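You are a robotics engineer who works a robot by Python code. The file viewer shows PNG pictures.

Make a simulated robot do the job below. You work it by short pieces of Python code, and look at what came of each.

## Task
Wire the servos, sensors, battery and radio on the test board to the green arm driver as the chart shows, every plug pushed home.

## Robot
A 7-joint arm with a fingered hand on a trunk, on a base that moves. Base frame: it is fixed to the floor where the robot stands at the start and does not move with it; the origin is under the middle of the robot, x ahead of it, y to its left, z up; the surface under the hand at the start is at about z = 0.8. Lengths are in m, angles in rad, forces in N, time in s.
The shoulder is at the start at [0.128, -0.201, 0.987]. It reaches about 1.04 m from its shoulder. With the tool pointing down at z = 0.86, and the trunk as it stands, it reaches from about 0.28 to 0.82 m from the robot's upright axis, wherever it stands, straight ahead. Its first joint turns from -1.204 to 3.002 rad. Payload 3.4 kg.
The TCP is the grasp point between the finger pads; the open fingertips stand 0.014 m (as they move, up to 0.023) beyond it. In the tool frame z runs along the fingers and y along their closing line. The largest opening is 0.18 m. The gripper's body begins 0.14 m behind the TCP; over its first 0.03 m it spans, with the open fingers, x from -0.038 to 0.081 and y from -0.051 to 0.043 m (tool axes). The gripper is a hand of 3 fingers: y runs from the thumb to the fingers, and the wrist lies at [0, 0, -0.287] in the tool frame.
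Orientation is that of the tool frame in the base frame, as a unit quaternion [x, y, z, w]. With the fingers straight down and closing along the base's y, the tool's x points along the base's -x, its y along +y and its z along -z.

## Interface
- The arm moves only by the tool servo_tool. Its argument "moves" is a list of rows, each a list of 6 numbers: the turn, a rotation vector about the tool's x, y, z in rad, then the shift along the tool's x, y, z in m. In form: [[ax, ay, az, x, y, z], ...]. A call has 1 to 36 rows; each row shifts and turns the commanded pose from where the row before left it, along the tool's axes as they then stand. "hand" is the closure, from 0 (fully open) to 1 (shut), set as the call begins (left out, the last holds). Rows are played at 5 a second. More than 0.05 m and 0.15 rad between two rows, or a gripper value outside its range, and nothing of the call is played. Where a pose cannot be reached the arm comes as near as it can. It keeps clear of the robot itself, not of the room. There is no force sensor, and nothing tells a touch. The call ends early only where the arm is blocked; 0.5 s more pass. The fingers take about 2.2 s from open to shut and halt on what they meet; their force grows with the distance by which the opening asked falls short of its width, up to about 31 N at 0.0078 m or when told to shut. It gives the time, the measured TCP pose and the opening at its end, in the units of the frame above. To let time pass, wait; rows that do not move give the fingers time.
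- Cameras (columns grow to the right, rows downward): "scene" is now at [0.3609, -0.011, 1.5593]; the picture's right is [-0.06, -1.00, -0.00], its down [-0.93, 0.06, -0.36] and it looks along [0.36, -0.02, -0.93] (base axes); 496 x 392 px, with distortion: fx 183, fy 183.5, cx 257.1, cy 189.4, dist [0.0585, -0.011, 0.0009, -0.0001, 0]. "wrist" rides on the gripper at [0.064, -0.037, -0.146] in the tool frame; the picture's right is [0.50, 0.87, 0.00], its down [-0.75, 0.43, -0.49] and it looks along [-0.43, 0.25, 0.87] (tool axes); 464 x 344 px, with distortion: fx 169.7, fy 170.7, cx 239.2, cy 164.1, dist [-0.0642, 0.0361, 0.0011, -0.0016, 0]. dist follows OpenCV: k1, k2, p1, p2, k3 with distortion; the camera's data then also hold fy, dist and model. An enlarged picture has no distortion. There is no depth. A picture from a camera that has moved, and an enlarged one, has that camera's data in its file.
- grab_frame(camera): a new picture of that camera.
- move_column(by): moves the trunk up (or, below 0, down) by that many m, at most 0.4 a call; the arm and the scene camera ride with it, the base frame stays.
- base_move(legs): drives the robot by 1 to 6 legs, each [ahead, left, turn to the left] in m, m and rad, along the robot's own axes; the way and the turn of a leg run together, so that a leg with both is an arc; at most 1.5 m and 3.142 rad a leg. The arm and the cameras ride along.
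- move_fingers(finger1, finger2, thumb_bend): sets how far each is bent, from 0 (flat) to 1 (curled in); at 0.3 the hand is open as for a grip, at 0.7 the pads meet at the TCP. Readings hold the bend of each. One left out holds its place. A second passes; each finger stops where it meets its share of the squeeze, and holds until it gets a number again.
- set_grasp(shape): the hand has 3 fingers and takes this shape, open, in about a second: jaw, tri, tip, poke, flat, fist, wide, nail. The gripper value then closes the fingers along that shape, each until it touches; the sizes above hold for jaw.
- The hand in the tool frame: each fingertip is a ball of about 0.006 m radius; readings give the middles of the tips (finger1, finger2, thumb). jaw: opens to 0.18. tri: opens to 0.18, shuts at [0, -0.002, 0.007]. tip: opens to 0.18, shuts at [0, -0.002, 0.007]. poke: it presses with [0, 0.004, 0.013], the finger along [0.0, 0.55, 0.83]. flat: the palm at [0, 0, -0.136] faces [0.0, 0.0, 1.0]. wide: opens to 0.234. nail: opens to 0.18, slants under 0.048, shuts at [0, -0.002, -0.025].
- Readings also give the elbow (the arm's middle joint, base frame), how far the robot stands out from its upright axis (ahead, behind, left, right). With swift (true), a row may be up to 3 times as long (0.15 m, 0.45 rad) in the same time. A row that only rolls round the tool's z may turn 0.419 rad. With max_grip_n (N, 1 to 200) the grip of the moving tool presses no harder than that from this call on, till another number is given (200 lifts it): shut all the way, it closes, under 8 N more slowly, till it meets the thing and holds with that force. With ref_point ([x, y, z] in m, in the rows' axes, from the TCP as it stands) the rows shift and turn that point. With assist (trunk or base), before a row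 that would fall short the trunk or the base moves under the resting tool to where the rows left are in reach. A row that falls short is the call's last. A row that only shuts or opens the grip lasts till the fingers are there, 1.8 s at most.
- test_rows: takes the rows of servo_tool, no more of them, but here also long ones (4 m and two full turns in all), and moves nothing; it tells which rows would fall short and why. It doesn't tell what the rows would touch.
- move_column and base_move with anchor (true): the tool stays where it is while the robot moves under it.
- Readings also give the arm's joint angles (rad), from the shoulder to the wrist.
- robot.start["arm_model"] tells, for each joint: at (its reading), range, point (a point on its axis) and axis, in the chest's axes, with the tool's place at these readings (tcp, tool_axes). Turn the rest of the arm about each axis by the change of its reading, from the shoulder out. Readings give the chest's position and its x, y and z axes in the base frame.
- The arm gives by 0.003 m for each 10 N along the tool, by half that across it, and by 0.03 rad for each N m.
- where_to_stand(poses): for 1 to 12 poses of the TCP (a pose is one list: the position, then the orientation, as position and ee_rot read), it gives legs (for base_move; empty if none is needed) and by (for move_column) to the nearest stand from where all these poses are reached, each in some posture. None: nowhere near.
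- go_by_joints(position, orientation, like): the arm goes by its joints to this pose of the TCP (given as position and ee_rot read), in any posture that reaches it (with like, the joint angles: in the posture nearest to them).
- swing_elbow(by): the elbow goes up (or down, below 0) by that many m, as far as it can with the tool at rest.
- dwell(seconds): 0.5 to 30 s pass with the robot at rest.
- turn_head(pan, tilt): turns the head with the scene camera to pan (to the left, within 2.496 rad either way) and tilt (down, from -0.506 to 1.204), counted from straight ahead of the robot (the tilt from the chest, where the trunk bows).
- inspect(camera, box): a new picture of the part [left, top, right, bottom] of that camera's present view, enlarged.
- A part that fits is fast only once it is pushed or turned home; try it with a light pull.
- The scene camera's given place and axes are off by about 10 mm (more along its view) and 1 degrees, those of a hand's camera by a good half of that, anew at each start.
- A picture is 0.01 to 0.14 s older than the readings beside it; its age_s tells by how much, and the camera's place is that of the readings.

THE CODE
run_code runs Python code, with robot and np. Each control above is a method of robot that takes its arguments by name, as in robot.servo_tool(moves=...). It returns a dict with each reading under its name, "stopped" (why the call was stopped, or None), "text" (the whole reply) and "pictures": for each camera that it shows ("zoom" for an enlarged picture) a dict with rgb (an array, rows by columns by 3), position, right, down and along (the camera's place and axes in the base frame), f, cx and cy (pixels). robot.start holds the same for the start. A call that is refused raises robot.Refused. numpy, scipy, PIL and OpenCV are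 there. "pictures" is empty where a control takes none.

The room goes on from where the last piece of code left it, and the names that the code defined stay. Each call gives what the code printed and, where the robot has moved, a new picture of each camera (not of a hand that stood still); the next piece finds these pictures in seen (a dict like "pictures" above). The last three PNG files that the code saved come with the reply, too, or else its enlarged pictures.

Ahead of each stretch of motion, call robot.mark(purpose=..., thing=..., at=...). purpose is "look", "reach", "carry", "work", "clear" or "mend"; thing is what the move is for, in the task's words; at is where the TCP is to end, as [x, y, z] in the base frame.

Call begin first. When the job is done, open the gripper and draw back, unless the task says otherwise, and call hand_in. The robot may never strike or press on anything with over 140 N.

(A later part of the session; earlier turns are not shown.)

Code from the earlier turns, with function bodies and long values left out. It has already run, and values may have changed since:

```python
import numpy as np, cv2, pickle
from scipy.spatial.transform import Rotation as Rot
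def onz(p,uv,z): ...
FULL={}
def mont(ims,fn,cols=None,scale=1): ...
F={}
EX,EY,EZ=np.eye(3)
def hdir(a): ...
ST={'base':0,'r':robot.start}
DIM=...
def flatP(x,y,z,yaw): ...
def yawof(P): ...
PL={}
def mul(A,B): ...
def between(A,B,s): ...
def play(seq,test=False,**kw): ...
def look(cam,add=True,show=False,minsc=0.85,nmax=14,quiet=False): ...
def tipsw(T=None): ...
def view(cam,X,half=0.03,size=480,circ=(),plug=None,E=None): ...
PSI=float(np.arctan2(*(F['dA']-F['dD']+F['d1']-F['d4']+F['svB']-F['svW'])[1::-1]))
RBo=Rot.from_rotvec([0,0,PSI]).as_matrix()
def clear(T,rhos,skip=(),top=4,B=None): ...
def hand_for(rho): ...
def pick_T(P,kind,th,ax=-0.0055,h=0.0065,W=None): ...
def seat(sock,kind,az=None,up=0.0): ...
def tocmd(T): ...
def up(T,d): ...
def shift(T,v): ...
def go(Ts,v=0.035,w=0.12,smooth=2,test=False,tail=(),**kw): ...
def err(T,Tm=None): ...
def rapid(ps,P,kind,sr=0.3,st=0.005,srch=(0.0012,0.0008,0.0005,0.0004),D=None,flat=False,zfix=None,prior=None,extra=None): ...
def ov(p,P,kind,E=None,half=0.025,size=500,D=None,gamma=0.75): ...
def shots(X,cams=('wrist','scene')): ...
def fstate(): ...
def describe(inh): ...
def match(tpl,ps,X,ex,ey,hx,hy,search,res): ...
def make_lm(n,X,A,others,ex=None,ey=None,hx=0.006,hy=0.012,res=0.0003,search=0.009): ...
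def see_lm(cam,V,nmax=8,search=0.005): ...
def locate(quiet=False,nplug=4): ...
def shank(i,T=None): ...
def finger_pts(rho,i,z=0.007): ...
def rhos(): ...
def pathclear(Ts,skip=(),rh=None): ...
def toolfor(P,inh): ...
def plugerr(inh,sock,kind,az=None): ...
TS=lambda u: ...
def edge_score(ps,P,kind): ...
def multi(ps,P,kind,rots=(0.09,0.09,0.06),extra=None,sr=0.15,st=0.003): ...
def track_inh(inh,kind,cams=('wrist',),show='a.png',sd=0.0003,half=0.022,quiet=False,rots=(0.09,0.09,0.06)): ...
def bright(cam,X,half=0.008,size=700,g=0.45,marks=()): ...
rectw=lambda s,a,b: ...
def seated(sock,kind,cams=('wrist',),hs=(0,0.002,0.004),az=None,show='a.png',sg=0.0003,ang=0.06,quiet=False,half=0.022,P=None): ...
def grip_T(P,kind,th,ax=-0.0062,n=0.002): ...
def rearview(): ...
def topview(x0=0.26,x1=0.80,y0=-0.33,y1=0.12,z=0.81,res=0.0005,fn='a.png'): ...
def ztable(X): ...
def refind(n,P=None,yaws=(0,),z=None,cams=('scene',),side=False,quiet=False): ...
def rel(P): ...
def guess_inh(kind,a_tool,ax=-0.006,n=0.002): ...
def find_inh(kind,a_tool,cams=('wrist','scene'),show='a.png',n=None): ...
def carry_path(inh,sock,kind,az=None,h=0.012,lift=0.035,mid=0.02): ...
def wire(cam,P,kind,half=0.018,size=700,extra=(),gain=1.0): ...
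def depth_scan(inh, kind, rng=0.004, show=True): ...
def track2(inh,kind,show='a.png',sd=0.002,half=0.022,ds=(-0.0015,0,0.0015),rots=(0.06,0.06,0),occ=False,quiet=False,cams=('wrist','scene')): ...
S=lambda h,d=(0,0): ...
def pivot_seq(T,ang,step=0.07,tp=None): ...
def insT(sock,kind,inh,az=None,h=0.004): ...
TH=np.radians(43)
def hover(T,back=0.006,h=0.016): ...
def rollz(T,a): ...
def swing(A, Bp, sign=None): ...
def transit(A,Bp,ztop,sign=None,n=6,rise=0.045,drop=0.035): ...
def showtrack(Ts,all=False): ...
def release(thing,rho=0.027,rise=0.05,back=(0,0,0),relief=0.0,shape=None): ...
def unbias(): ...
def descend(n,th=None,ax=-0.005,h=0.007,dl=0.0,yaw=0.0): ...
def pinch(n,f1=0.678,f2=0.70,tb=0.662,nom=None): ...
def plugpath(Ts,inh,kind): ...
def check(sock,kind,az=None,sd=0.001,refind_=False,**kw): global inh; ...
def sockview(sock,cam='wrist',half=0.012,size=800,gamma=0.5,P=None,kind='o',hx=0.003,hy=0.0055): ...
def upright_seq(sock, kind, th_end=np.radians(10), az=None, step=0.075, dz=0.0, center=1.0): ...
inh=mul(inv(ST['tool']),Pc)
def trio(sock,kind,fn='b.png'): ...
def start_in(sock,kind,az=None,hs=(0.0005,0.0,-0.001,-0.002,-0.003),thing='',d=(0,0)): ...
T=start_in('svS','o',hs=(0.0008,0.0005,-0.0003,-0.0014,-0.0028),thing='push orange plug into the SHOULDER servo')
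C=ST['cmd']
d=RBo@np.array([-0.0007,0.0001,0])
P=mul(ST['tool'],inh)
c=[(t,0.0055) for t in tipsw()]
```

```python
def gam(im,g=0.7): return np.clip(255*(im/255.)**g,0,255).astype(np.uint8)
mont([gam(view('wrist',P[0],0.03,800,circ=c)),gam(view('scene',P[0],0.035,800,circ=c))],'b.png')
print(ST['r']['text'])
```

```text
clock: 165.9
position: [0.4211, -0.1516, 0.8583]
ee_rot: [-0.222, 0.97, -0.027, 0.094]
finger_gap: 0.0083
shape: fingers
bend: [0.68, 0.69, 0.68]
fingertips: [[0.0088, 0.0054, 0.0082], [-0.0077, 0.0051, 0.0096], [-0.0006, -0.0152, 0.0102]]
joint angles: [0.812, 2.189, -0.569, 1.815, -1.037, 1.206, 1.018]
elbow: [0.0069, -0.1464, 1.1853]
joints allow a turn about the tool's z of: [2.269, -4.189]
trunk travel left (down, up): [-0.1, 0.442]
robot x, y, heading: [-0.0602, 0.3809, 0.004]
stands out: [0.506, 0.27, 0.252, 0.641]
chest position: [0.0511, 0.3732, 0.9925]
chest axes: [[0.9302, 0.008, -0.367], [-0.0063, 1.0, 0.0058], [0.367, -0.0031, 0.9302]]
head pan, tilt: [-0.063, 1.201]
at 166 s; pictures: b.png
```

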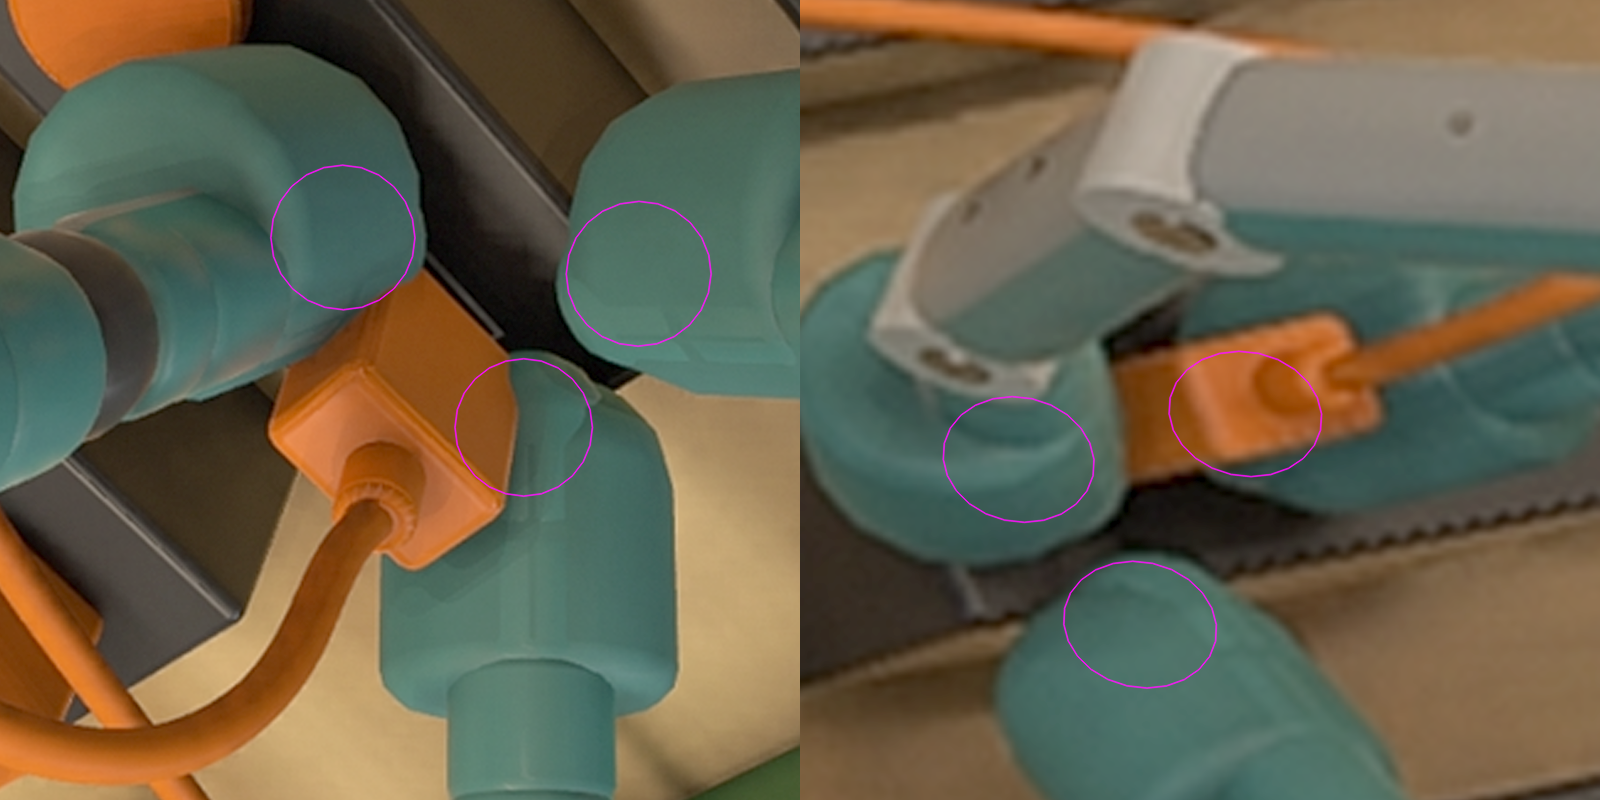

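```python
robot.mark(purpose='mend',thing='orange plug in the SHOULDER socket (grip slid down)',at=[float(x) for x in ST['tool'][0]+[0,0,0.012]])
C=ST['cmd']; d=RBo@np.array([0.0008,0.0,0])
play([shift(C,d),shift(C,d+[0,0,0.0012]),shift(C,d+[0,0,0.0024])]); fstate(); check('svS','o',sd=0.002,show=None); trio('svS','o'); print(clear(ST['tool'],rhos(),top=3))
```

```text
rows 3 t 166.9 read-cmd mm [-1.5  3.3  0.3] mrad [ 2. -2.  2.] gap 0.0084 bend [0.68, 0.69, 0.68] elbow z 1.1852
t 166.9 bend [0.68, 0.69, 0.68] rho [10.3, 7.4, 15.2] lat [0.3, -1.5, -0.6] z [ 8.2  9.3 10.2]
locate 13 [] rms 0.55 sd [0.07 0.05 0.12] vis-read mm [-0.3  0.1 -0.8] mrad [-1. -1.  1.]
inh [88, 79] scores [(102, np.float64(0.6)), (101, np.float64(0.6)), (101, np.float64(0.6)), (101, np.float64(0.6)), (100, np.float64(0.6)), (100, np.float64(0.6))] moved mm [ 0.7  0.1 -0.2] deg [-0.5 -3.2 -1.4]
pinch 20.9 theta 8.9 z in plug [ 0.99  0.06 -0.14] tips in plug mm [[9.2, -6.9, 17.1], [8.6, -10.6, 3.0], [8.0, 10.3, 2.2]]
svS tip off mm [ 0.69 -0.  ] tip h 0.39 face h 7.38 tilt/yaw deg [ 1.3 -2.9  3.2]
[(2.8, 'servoS', 'f1.0'), (7.6, 'servoE', 'f1.47'), (8.6, 'svlabS', 'th.0')]
at 167 s; pictures: scene, wrist, b.png
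```

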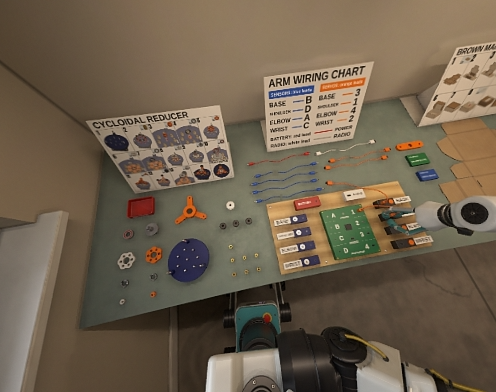

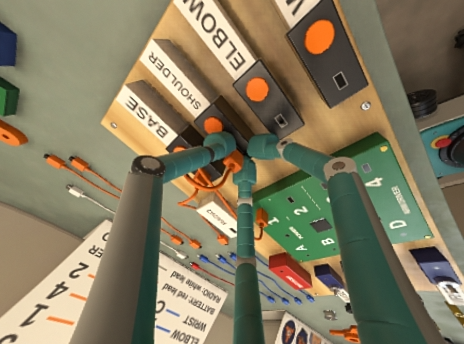

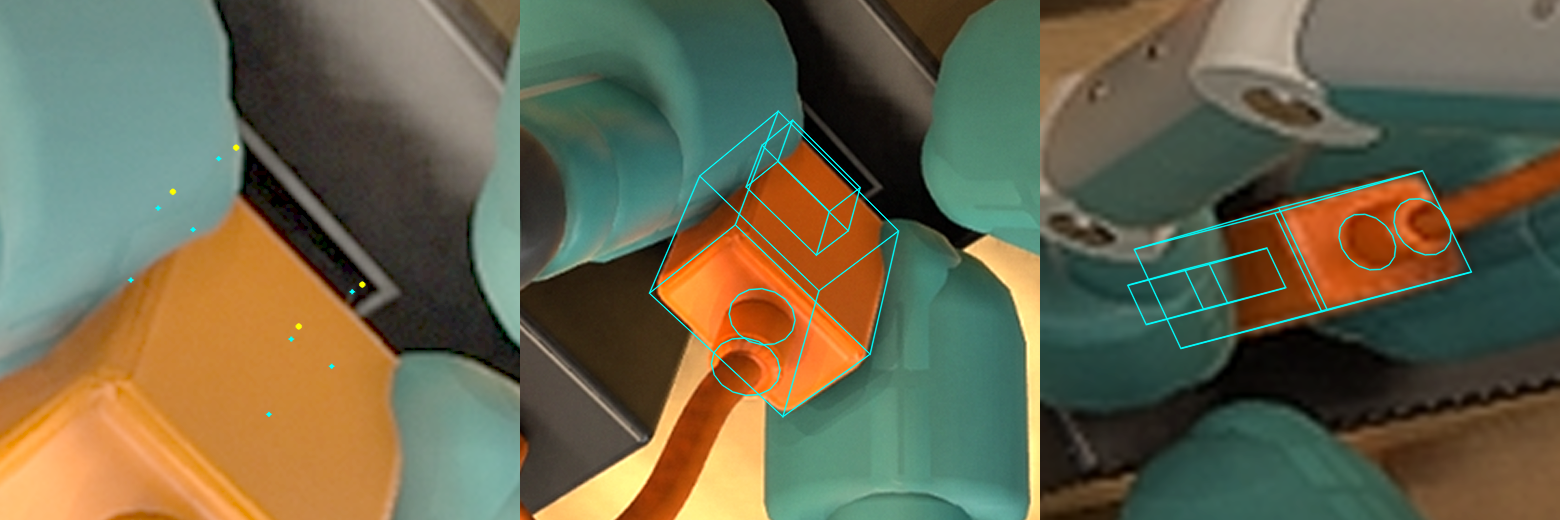

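```python
go([insT('svS','o',inh,h=0.0072)],v=0.008,w=0.06); check('svS','o',sd=0.0005,show=None); trio('svS','o')
```

```text
rows 3 t 167.9 read-cmd mm [-0.1  2.7  0.4] mrad [ 0. -2.  5.] gap 0.0084 bend [0.68, 0.69, 0.68] elbow z 1.2033
locate 10 [] rms 0.65 sd [0.09 0.06 0.13] vis-read mm [-1.1  0.6 -1.3] mrad [ 2. -2.  2.]
inh [85, 69] scores [(106, np.float64(-0.4)), (106, np.float64(-0.4)), (106, np.float64(-0.4)), (106, np.float64(-0.4)), (106, np.float64(-0.4)), (105, np.float64(-0.4))] moved mm [-0.3  0.1  0.2] deg [ 0.4  0.2 -0.6]
pinch 20.9 theta 8.9 z in plug [ 0.99  0.07 -0.14] tips in plug mm [[9.5, -6.8, 17.0], [9.0, -10.6, 3.0], [8.2, 10.3, 2.0]]
svS tip off mm [0.58 0.07] tip h 0.12 face h 7.12 tilt/yaw deg [ 0.6 -0.3 -0.2]
at 168 s; pictures: scene, wrist, b.png
```

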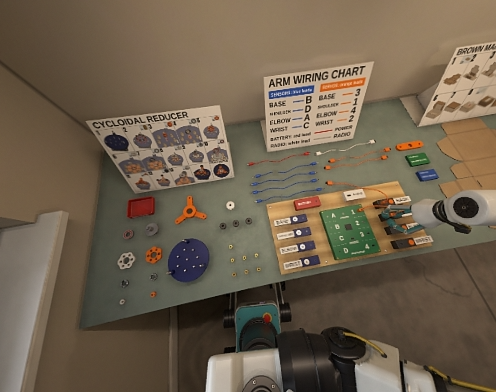

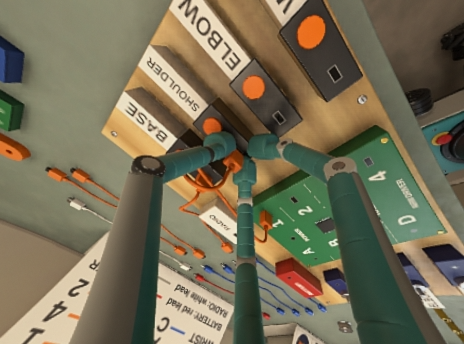

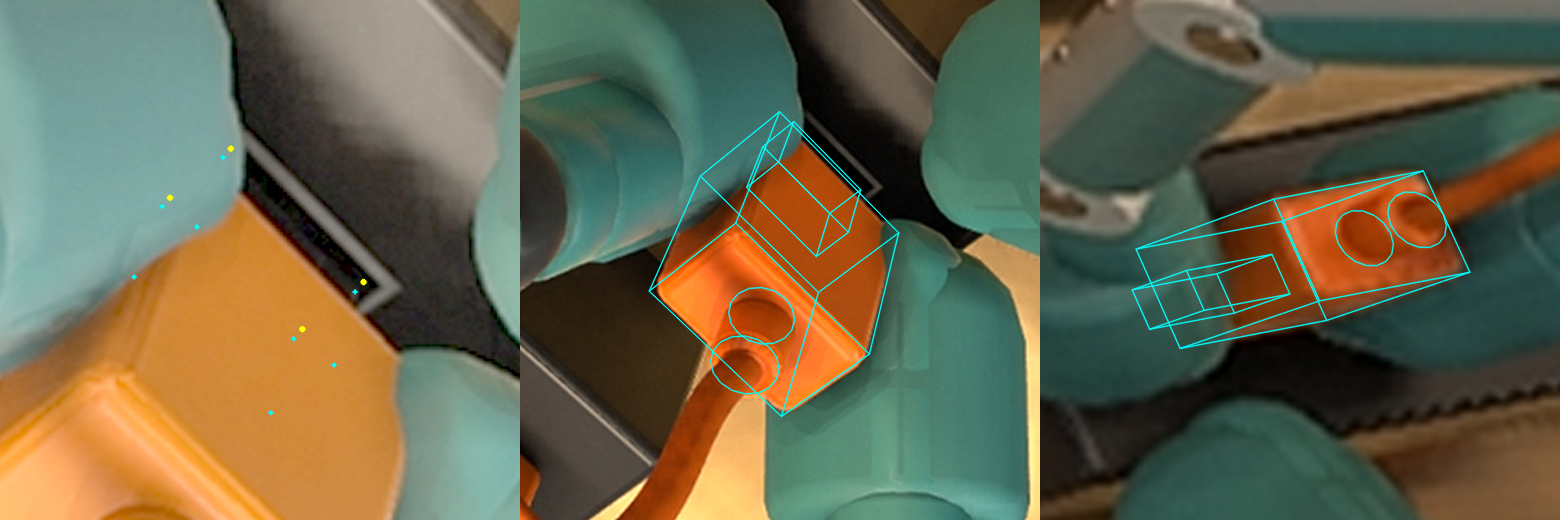

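```python
C=ST['cmd']; play([shift(C,RBo@np.array([-0.0007,0,0.0]))]); check('svS','o',sd=0.0005,show=None); trio('svS','o')
```

```text
rows 1 t 168.3 read-cmd mm [-0.6  4.1  1.6] mrad [-1. -4.  5.] gap 0.0084 bend [0.68, 0.69, 0.68] elbow z 1.2007
locate 11 [] rms 0.67 sd [0.07 0.05 0.12] vis-read mm [-0.5 -0.5 -2.2] mrad [1. 1. 2.]
inh [86, 72] scores [(107, np.float64(-0.2)), (107, np.float64(-0.2)), (106, np.float64(-0.2)), (106, np.float64(-0.3)), (106, np.float64(-0.2)), (106, np.float64(-0.2))] moved mm [-0.2 -0.1  0.2] deg [ 0.2  2.5 -0.3]
pinch 21.0 theta 7.0 z in plug [ 0.99  0.08 -0.09] tips in plug mm [[9.0, -6.6, 17.2], [8.3, -10.6, 1.4], [8.2, 10.4, 2.1]]
svS tip off mm [0.43 0.46] tip h 0.66 face h 7.65 tilt/yaw deg [ 0.9 -2.7 -0.4]
at 168 s; pictures: scene, wrist, b.png
```

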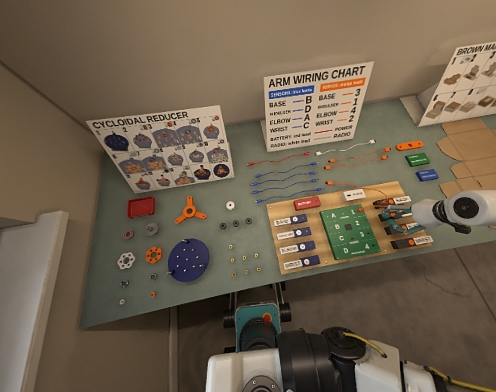

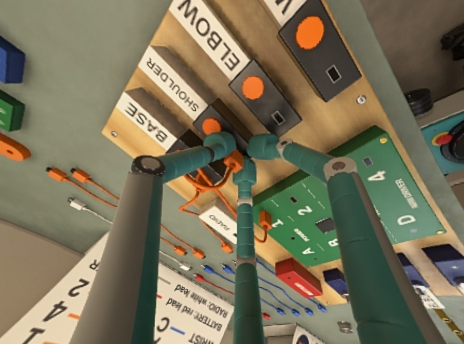

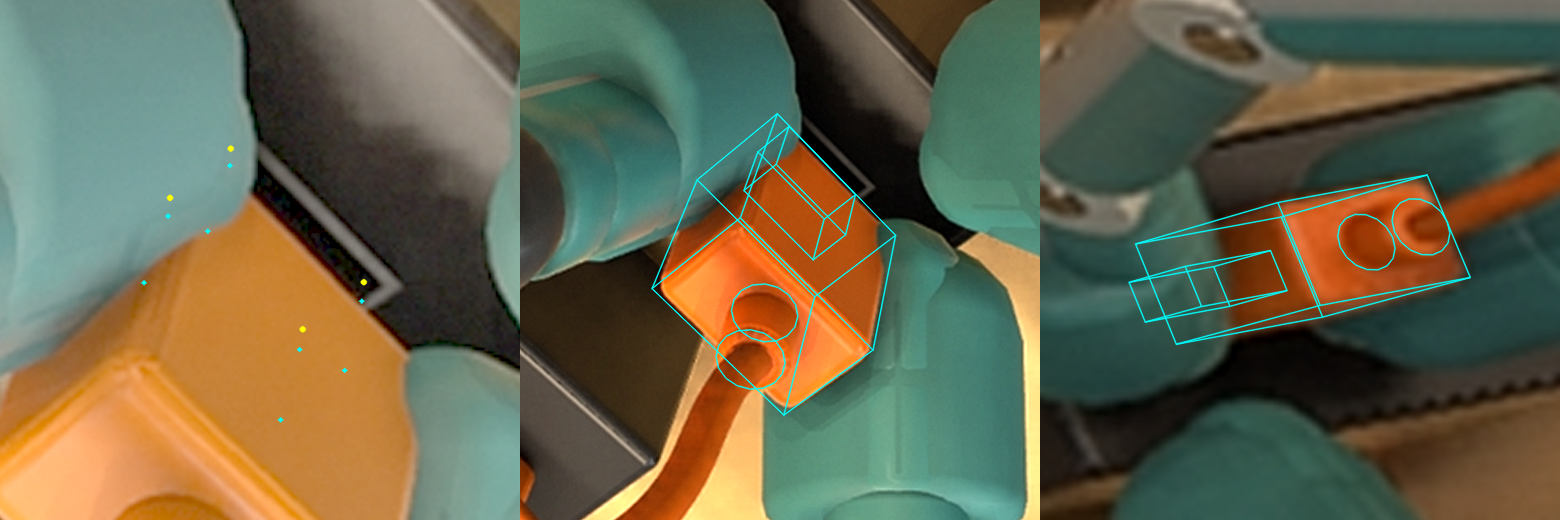

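```python
ims=[]
for sk in('svB','d1'):
    for cams in(('scene',),('wrist','scene')):
        Pc,h=seated(sk,'o',cams,hs=(0,0.001),sg=0.002,ang=0.2,show=None); ims+=ST['ims']
mont(ims,'b.png',3); print(F['svS'],F['svB'],F['d1']); print(ST['V']['dev'])
```

```text
svB seated: face h mm -1.59 off [ 0.59 -1.27] tilt/yaw [-1.2  0.1 -0.2] [138] scores [(97, np.float64(-1.6)), (97, np.float64(-1.6))]
svB seated: face h mm 0.32 off [0.47 0.15] tilt/yaw [-1.  -1.3 -1.7] [105, 135] scores [(168, np.float64(0.3)), (165, np.float64(0.3))]
d1 seated: face h mm -2.63 off [ 0.68 -1.22] tilt/yaw [ 1.2 -1.3  1.6] [138] scores [(97, np.float64(-2.6)), (96, np.float64(-2.8))]
d1 seated: face h mm -0.14 off [0.3  0.39] tilt/yaw [ 1.6 -1.6 -1.2] [177, 140] scores [(228, np.float64(-0.1)), (225, np.float64(-0.1))]
[ 0.4306 -0.1553  0.8422] [ 0.4823 -0.1494  0.8422] [ 0.4596 -0.0551  0.8343]
{'svE': array([0.1041, 1.0968]), 'svW': array([-0.132 ,  1.0164]), 'd4': array([-0.1572,  1.4244]), 'd2': array([0.2351, 1.3049]), 'dP': array([0.3961, 1.7259]), 'dD': array([-0.2481,  1.9214]), 'dA': array([0.4003, 2.1383]), 'bat': array([0.4595, 1.8646]), 'snW': array([-0.3359,  2.2149]), 'snB': array([0.2728, 2.2755]), 'discW': array([-0.0139,  0.8611])}
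at 168 s; pictures: b.png
```

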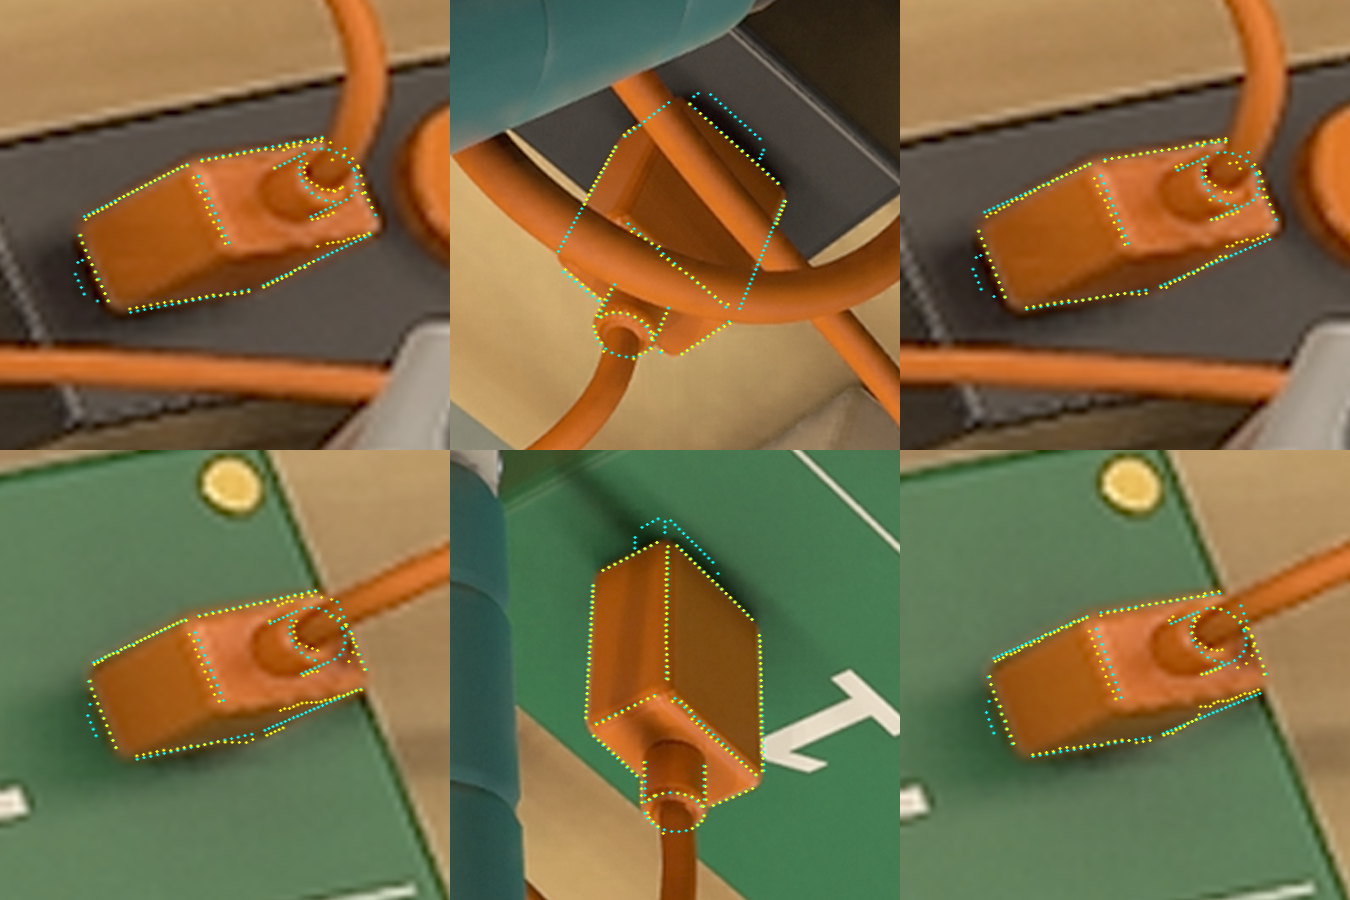

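```python
C=ST['cmd']; T0=ST['tool']; play([shift(C,RBo@np.array([0.0016,-0.0003,0.0]))]); check('svS','o',sd=0.0005,show=None); err(T0); trio('svS','o')
```

```text
rows 1 t 168.8 read-cmd mm [-1.1  4.3  0.9] mrad [-1. -4.  5.] gap 0.0078 bend [0.68, 0.69, 0.68] elbow z 1.2033
locate 10 [] rms 0.73 sd [0.09 0.06 0.13] vis-read mm [-1.3 -0.6 -1.7] mrad [1. 1. 2.]
inh [82, 74] scores [(105, np.float64(0.3)), (105, np.float64(0.3)), (105, np.float64(0.2)), (105, np.float64(0.3)), (105, np.float64(0.3)), (105, np.float64(0.2))] moved mm [ 0.1 -0.1 -0.4] deg [ 0.5 -2.3  0.1]
pinch 20.5 theta 8.9 z in plug [ 0.99  0.08 -0.14] tips in plug mm [[9.6, -6.3, 17.2], [8.9, -9.9, 2.7], [8.2, 10.5, 2.0]]
svS tip off mm [0.58 0.54] tip h 0.34 face h 7.34 tilt/yaw deg [ 0.8 -0.4 -0.9]
tool-aim mm [ 0.47  0.05 -0.22] mrad [-0.  0.  0.]
at 169 s; pictures: scene, wrist, b.png
```

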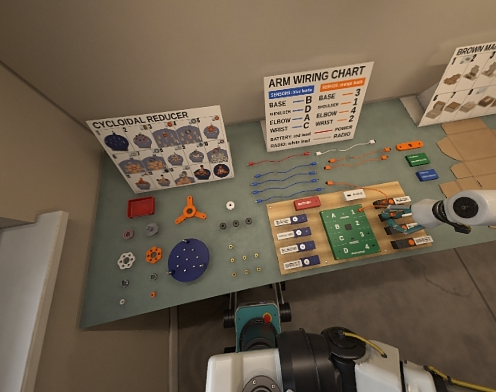

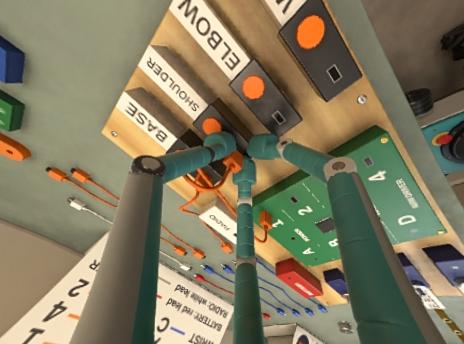

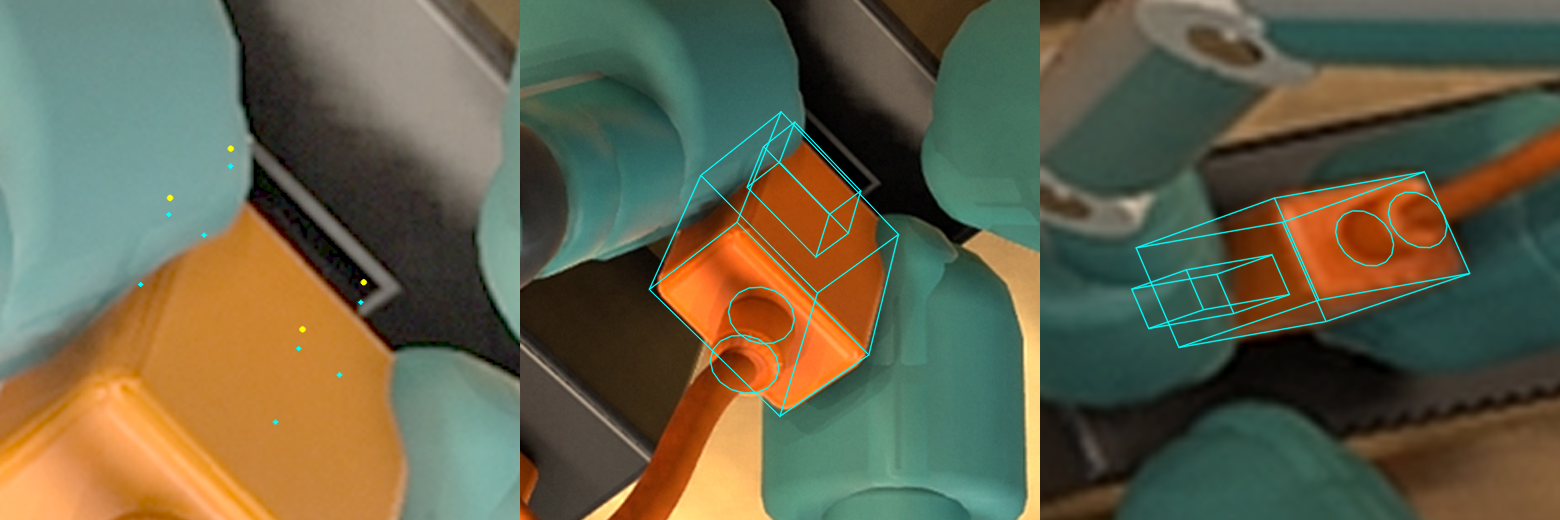

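```python
C=ST['cmd']; play([up(C,-0.0018),up(C,-0.0036)]); fstate(); check('svS','o',sd=0.0015,show=None); trio('svS','o'); print(clear(ST['tool'],rhos(),top=3))
```

```text
rows 2 t 169.5 read-cmd mm [-1.2  2.5  2.9] mrad [ 0. -2.  7.] gap 0.0078 bend [0.68, 0.69, 0.68] elbow z 1.2038
t 169.5 bend [0.68, 0.69, 0.68] rho [10.3, 7.4, 15.2] lat [0.3, -1.3, -0.6] z [ 8.2  7.9 10.2]
locate 10 [] rms 0.69 sd [0.09 0.06 0.13] vis-read mm [-0.6  0.6 -2.3] mrad [-0. -2. -1.]
inh [86, 71] scores [(102, np.float64(-1.0)), (101, np.float64(-1.0)), (101, np.float64(-1.0)), (101, np.float64(-1.0)), (101, np.float64(-1.0)), (101, np.float64(-1.0))] moved mm [-0.8  0.3  0.6] deg [-3.9 -2.2 -2.1]
pinch 20.8 theta 12.0 z in plug [ 0.98  0.12 -0.17] tips in plug mm [[11.3, -7.3, 15.8], [9.0, -10.3, 1.7], [8.8, 10.5, 1.8]]
svS tip off mm [-0.1   0.22] tip h -0.99 face h 6.0 tilt/yaw deg [3.  1.8 3. ]
[(0.8, 'servoS', 'f1.0'), (7.1, 'servoE', 'f1.47'), (7.4, 'svlabS', 'th.0')]
at 169 s; pictures: scene, wrist, b.png
```

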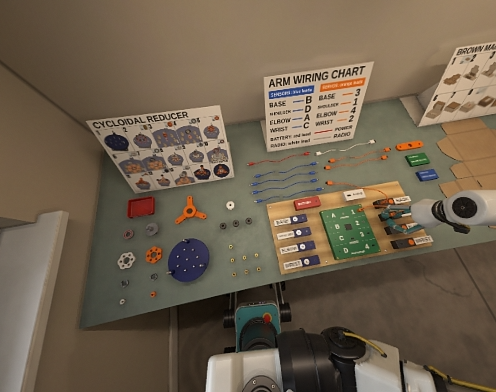

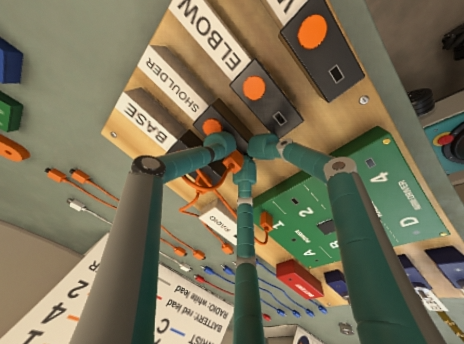

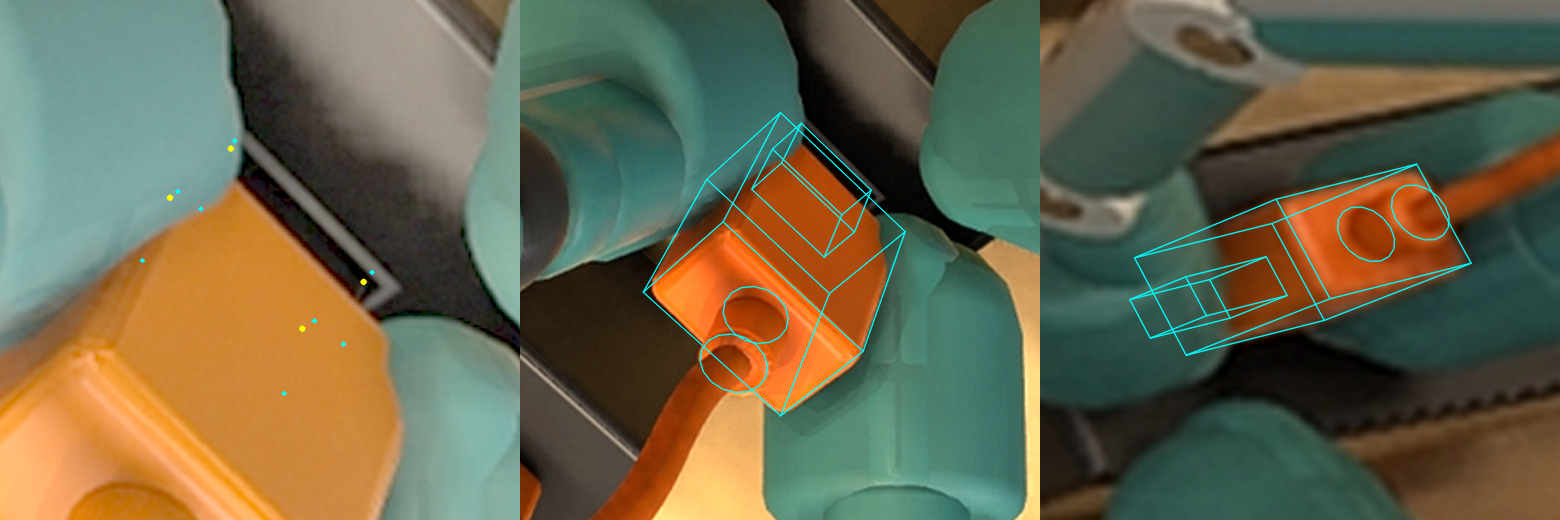

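```python
S_=seat('svS','o',None,0.006); Tt=grip_T(S_,'o',np.radians(13),ax=-0.004,n=0.0015); err(Tt)
C=up(ST['cmd'],0.0015); Tc=up(tocmd(Tt),0.002)
play([C,C]+[between(C,Tc,k) for k in(0.3,0.7,1.0)],hand=hand_for(0.0185)); fstate(); locate(); look('scene',add=False,quiet=True); err(Tt)
Pc,h=seated('svS','o',('wrist','scene'),hs=(0.006,0.004),ang=0.3,sg=0.001,half=0.03); rel(Pc)
```

```text
tool-aim mm [ 2.64  4.6  -9.9 ] mrad [ -29.   74. -239.]
rows 5 t 171.0 read-cmd mm [-0.6  2.   0.2] mrad [-3. -4. -1.] gap 0.0258 bend [0.64, 0.64, 0.64] elbow z 1.1716
t 171.0 bend [0.64, 0.64, 0.64] rho [18.8, 19.1, 19.9] lat [0.4, -0.3, -0.1] z [8.  7.5 7.7]
locate 12 [] rms 0.49 sd [0.12 0.07 0.16] vis-read mm [-0.6  1.2 -0.6] mrad [ 2. -0.  3.]
tool-aim mm [0.5  0.02 1.01] mrad [-2.  0. -4.]
svS seated: face h mm 6.22 off [2.7  0.08] tilt/yaw [ 4.8 -5.3 -9.2] [73, 46] scores [(71, np.float64(6.1)), (71, np.float64(6.4))]
tips in plug mm [[-0.6, 2.9, 27.6], [-3.4, -17.9, 2.8], [-5.9, 15.4, -3.4]]
at 171 s; pictures: scene, wrist, a.png
```

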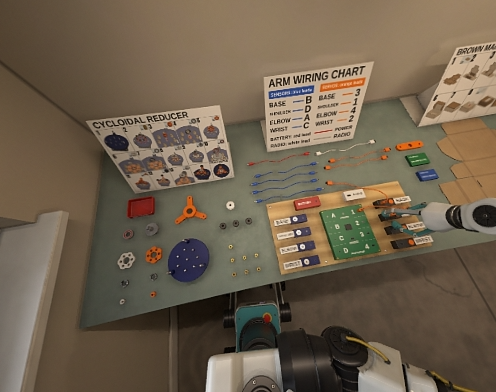

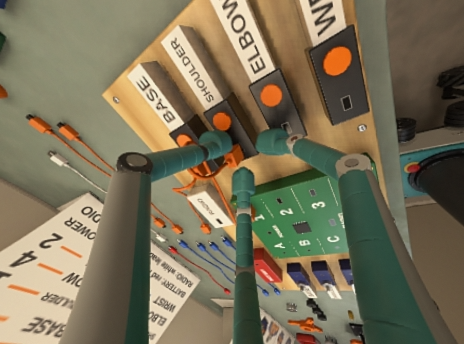

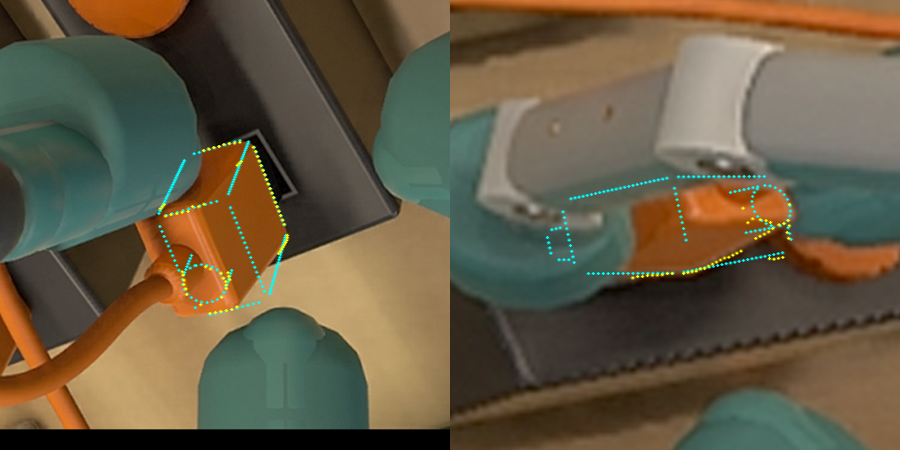

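```python
def standing(sock,kind,az=None,show='a.png',hs=None,tilts=(0,0.15,0.3),cams=('wrist','scene')):
    D=DIM[kind]; ST['parts']=(0,2); S0=seat(sock,kind,az,D['tl']-0.001); ps=shots(S0[0],cams); out=[]
    for p in ps: p.pop('occ',None)
    def ex(Q):
        a=Q[1][:,0]; c=Q[0]+a*(F[sock][2]-Q[0][2])/a[2]; return np.repeat((c-F[sock])[:2]/0.001/3,9)
    for h in hs or (D['tl']-0.001,):
      for t in tilts:
        for a in (np.arange(6)*np.pi/3 if t else [0]):
            dR=Rot.from_rotvec(hdir(PSI+np.pi/2+a)*t).as_matrix(); S=seat(sock,kind,az,h); S=(F[sock]+dR@(S[0]-F[sock]),dR@S[1])
            Pc,info,E=rapid(ps,S,kind,extra=ex,srch=(0.002,0.0012,0.0008,0.0005,0.0004),st=0.01); out.append((edge_score(ps,Pc,kind),Pc,info,E))
    out.sort(key=lambda a:-a[0]); sc,Pc,info,E=out[0]; a=Pc[1][:,0]; h=(Pc[0]+a*D['L']/2-F[sock])[2]; c=Pc[0]+a*(F[sock][2]-Pc[0][2])/a[2]
    print(sock,'face h mm',round(h*1e3,2),'off',(RBo.T@(c-F[sock])*1e3)[:2].round(2),'tilt/yaw',np.degrees(RBo.T@Rot.from_matrix(Pc[1]@S0[1].T).as_rotvec()).round(1),info['n'],[round(o[0]) for o in out[:5]])
    ST['ims']=[ov(p,Pc,kind,e,0.025,500) for p,e in zip(ps,E)]
    if show: mont(ST['ims'],show)
    return Pc,h
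Pc,h=standing('svS','o'); rel(Pc)
```

```text
svS face h mm 6.52 off [0.72 0.55] tilt/yaw [ 6.9  6.6 -9. ] [135, 65] [123, 113, 108, 83, 80]
tips in plug mm [[5.6, 3.0, 28.5], [-1.9, -18.0, 4.9], [-6.4, 15.1, -0.8]]
at 171 s; pictures: a.png
```

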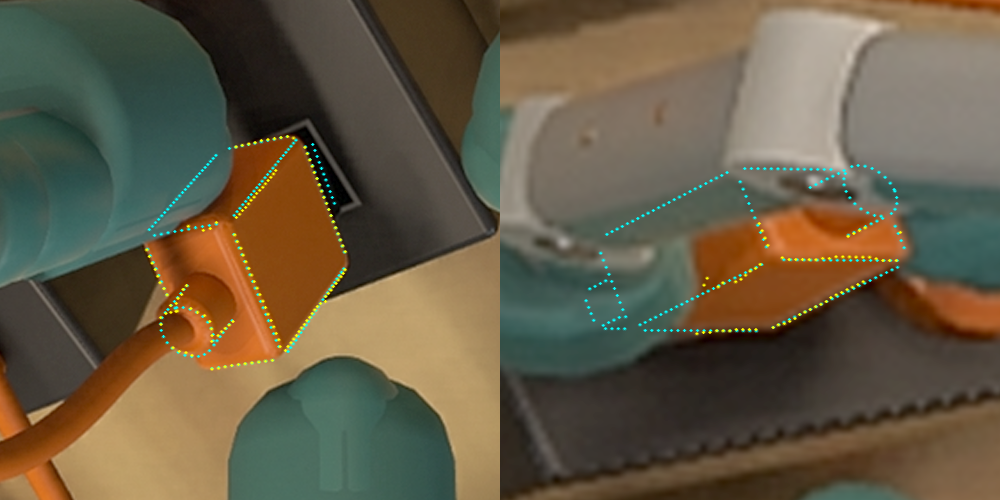

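```python
def top_T(X,azth,tilt=None):
    # tool straight down, fingertips' plane through X, thumb toward azimuth azth
    y=-hdir(azth); z=-EZ; R=np.stack([np.cross(y,z),y,z],1)
    if tilt is not None: R=Rot.from_rotvec(tilt).as_matrix()@R
    return X-R[:,2]*0.007,R
Xr=Pc[0]-Pc[1][:,0]*(0.0099+0.0075); Tt=top_T(Xr,PSI-np.pi/2-0.15); err(Tt)
T=ST['tool']; Ts=[up(T,0.009),up(between(T,Tt,0.4),0.007),Tt]; print(go(Ts,v=0.012,w=0.11,test=True))
go(Ts,v=0.012,w=0.11); locate(); look('scene',add=False,quiet=True); err(Tt)
Pc,h=standing('svS','o',tilts=(0.15,)); rel(Pc)
```

```text
tool-aim mm [-14.62   2.13 -14.42] mrad [ -53. -224.  667.]
every row is in reach
rows 9 t 173.2 read-cmd mm [-1.7  2.1  2.1] mrad [-2.  1.  4.] gap 0.0258 bend [0.64, 0.64, 0.64] elbow z 1.232
locate 13 [] rms 0.53 sd [0.12 0.06 0.11] vis-read mm [ 0.2  0.8 -2.3] mrad [-0. -2.  1.]
tool-aim mm [-0.21 -0.34  0.17] mrad [-0.  2.  2.]
svS face h mm 6.2 off [-2.86 -0.98] tilt/yaw [-0.5 -3.1 14.4] [2, 69] [57, 47, 32, 29, 28]
tips in plug mm [[-16.9, -10.0, 3.4], [-15.6, 2.6, -26.5], [-16.5, 23.6, 0.0]]
at 173 s; pictures: scene, wrist, a.png
```

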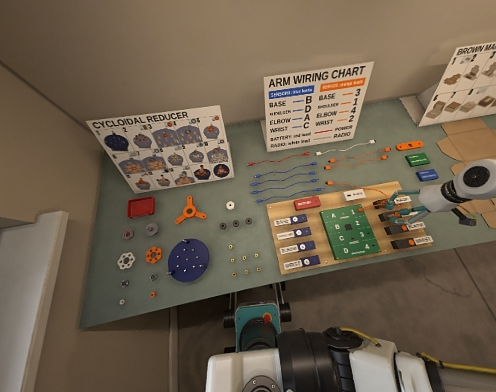

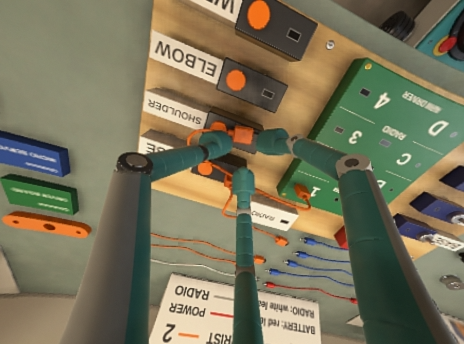

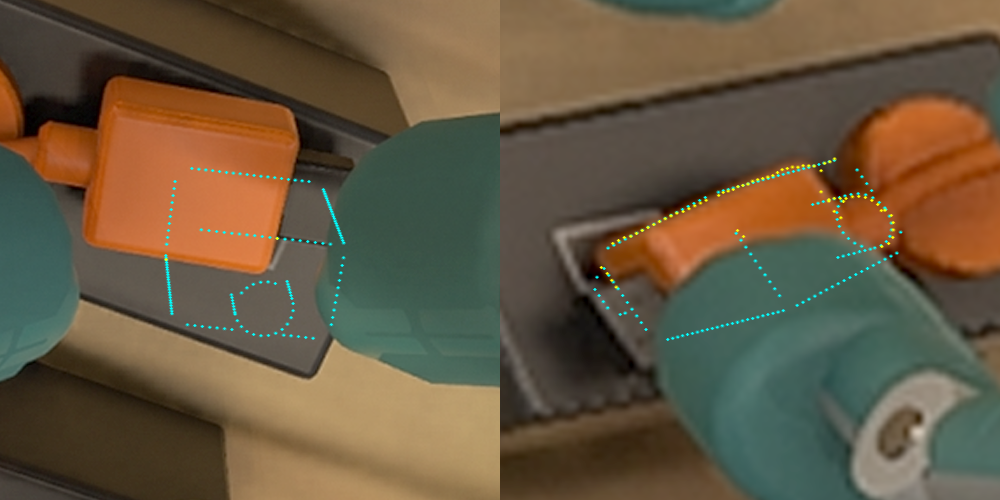

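```python
import linecache,re
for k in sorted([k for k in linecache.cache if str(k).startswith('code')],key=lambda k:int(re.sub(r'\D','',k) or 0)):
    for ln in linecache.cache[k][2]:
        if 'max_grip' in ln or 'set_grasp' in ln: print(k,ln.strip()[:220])
X=onz(FULL['wrist'],(243,135),F['svS'][2]+0.008); print(X)
ims=refind('o2L',flatP(X[0],X[1],0.847,PSI+np.pi/2),yaws=(0,0.2,-0.2),z=F['svS'][2],cams=('wrist','scene'))
ps=shots(PL['o2L'][0]); Pc,info,E=rapid(ps,PL['o2L'],'o'); print(Pc,info); print(RBo.T@(Pc[0]-F['svS'])*1e3)
mont(ims+[ov(p,Pc,'o',e,size=400) for p,e in zip(ps,E)],'a.png'); mont([view('scene',F['svS']+[0.02,0,0.02],0.13,800),view('wrist',F['svS'],0.1,800)],'b.png')
```

```text
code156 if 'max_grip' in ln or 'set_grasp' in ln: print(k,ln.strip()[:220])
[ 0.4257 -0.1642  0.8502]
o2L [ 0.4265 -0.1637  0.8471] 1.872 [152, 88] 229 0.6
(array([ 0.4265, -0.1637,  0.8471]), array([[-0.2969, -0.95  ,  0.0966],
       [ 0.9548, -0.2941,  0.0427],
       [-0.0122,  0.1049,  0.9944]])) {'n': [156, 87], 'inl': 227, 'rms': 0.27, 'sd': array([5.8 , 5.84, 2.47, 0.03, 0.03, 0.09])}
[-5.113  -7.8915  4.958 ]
at 173 s; pictures: a.png, b.png
```

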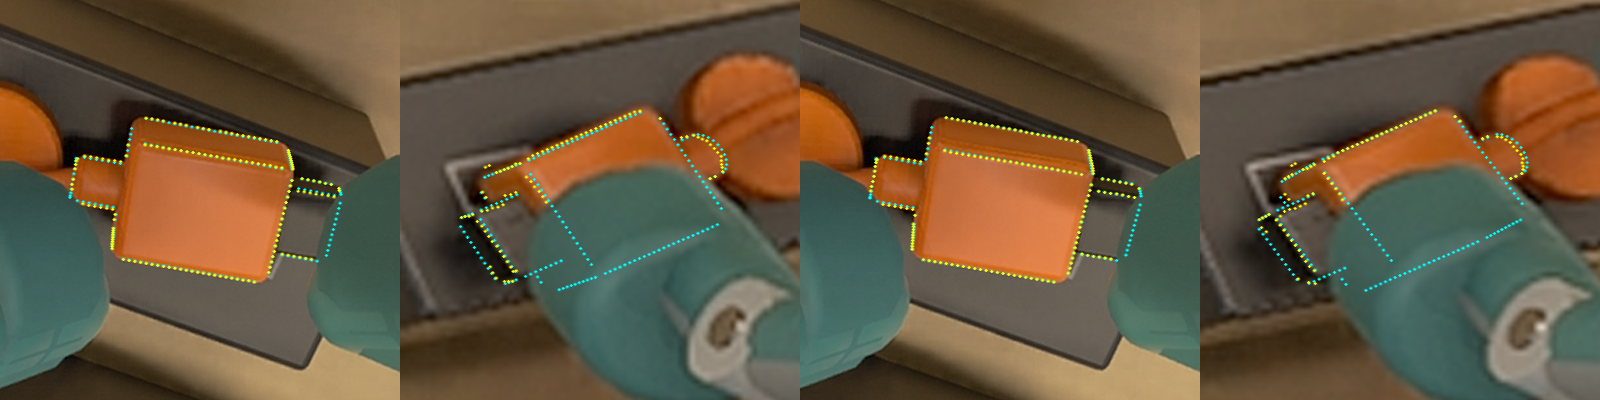

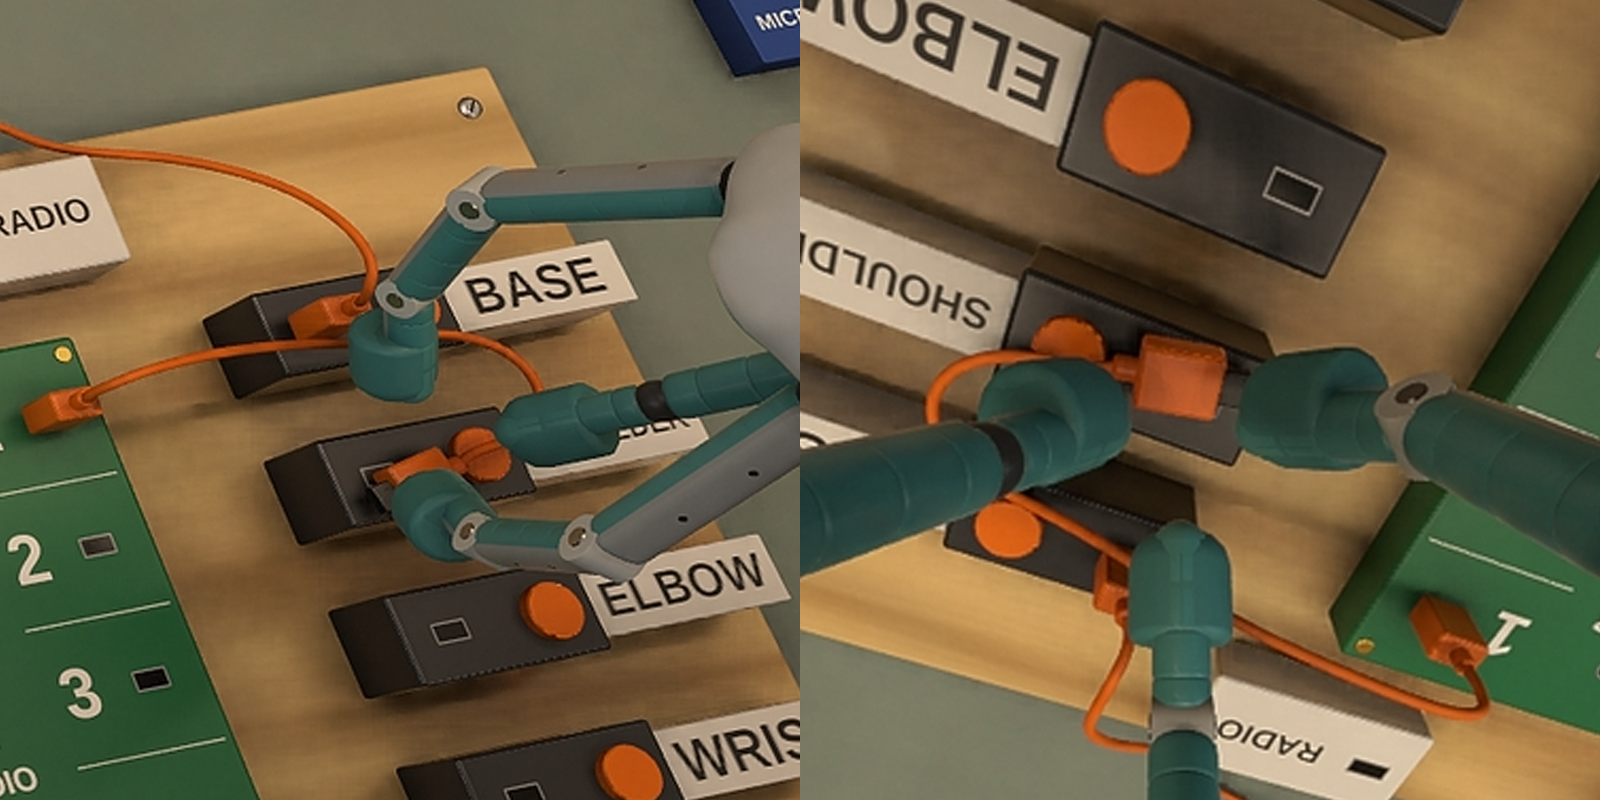

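```python
PL['o2L']=flatP(Pc[0][0],Pc[0][1],F['svS'][2]+0.005,yawof(Pc))
Tg=pick_T(PL['o2L'],'o',TH,ax=-0.005,h=0.0073); H=hover(Tg,0.003,0.014); print(clear(Tg,[0.018]*3,skip=('o2L',),top=4))
T=ST['tool']; Ts=[up(between(T,H,0.5),0.008),H]; print(go(Ts,v=0.02,w=0.13,test=True),pathclear(Ts)); 
robot.mark(purpose='mend',thing='orange plug that toppled on the SHOULDER servo',at=[float(x) for x in Tg[0]])
go(Ts,v=0.02,w=0.13,max_grip_n=200); locate(); look('scene',add=False,quiet=True); err(H); fstate()
ST['parts']=(0,1,2); ps=shots(Pc[0]); o=multi(ps,Pc,'o'); Pn=o[0][1]; print(Pn,o[0][2]); print('moved',(Pn[0]-Pc[0])*1e3); mont([ov(p,Pn,'o',e,size=450) for p,e in zip(ps,o[0][3])],'a.png')
```

```text
[(0.5, 'servoS', 'f2.0'), (2.8, 'svlabS', 'f2.47'), (4.4, 'servoE', 'th.47'), (6.1, 'svlabE', 'th.48')]
every row is in reach (((5.7, 'cab_svB', 'f2.50'), 4), 16)
rows 10 t 176.4 read-cmd mm [-0.7  3.1  1. ] mrad [2. 3. 4.] gap 0.0258 bend [0.64, 0.64, 0.64] elbow z 1.1273
locate 14 [] rms 0.62 sd [0.1  0.06 0.13] vis-read mm [-0.1  0.9 -1.3] mrad [-2. -2.  1.]
tool-aim mm [ 0.63  1.12 -0.13] mrad [ 2.  4. -0.]
t 176.4 bend [0.64, 0.64, 0.64] rho [18.8, 19.1, 19.9] lat [0.4, -0.3, -0.1] z [8.  7.5 7.7]
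(array([ 0.4266, -0.1636,  0.8469]), array([[-0.2952, -0.9554,  0.0027],
       [ 0.9553, -0.2952,  0.0173],
       [-0.0157,  0.0077,  0.9998]])) {'n': [143, 97], 'inl': 219, 'rms': 0.55, 'sd': array([6.14, 8.7 , 3.1 , 0.03, 0.07, 0.08])}
moved [ 0.1583  0.1035 -0.2571]
at 176 s; pictures: scene, wrist, a.png
```

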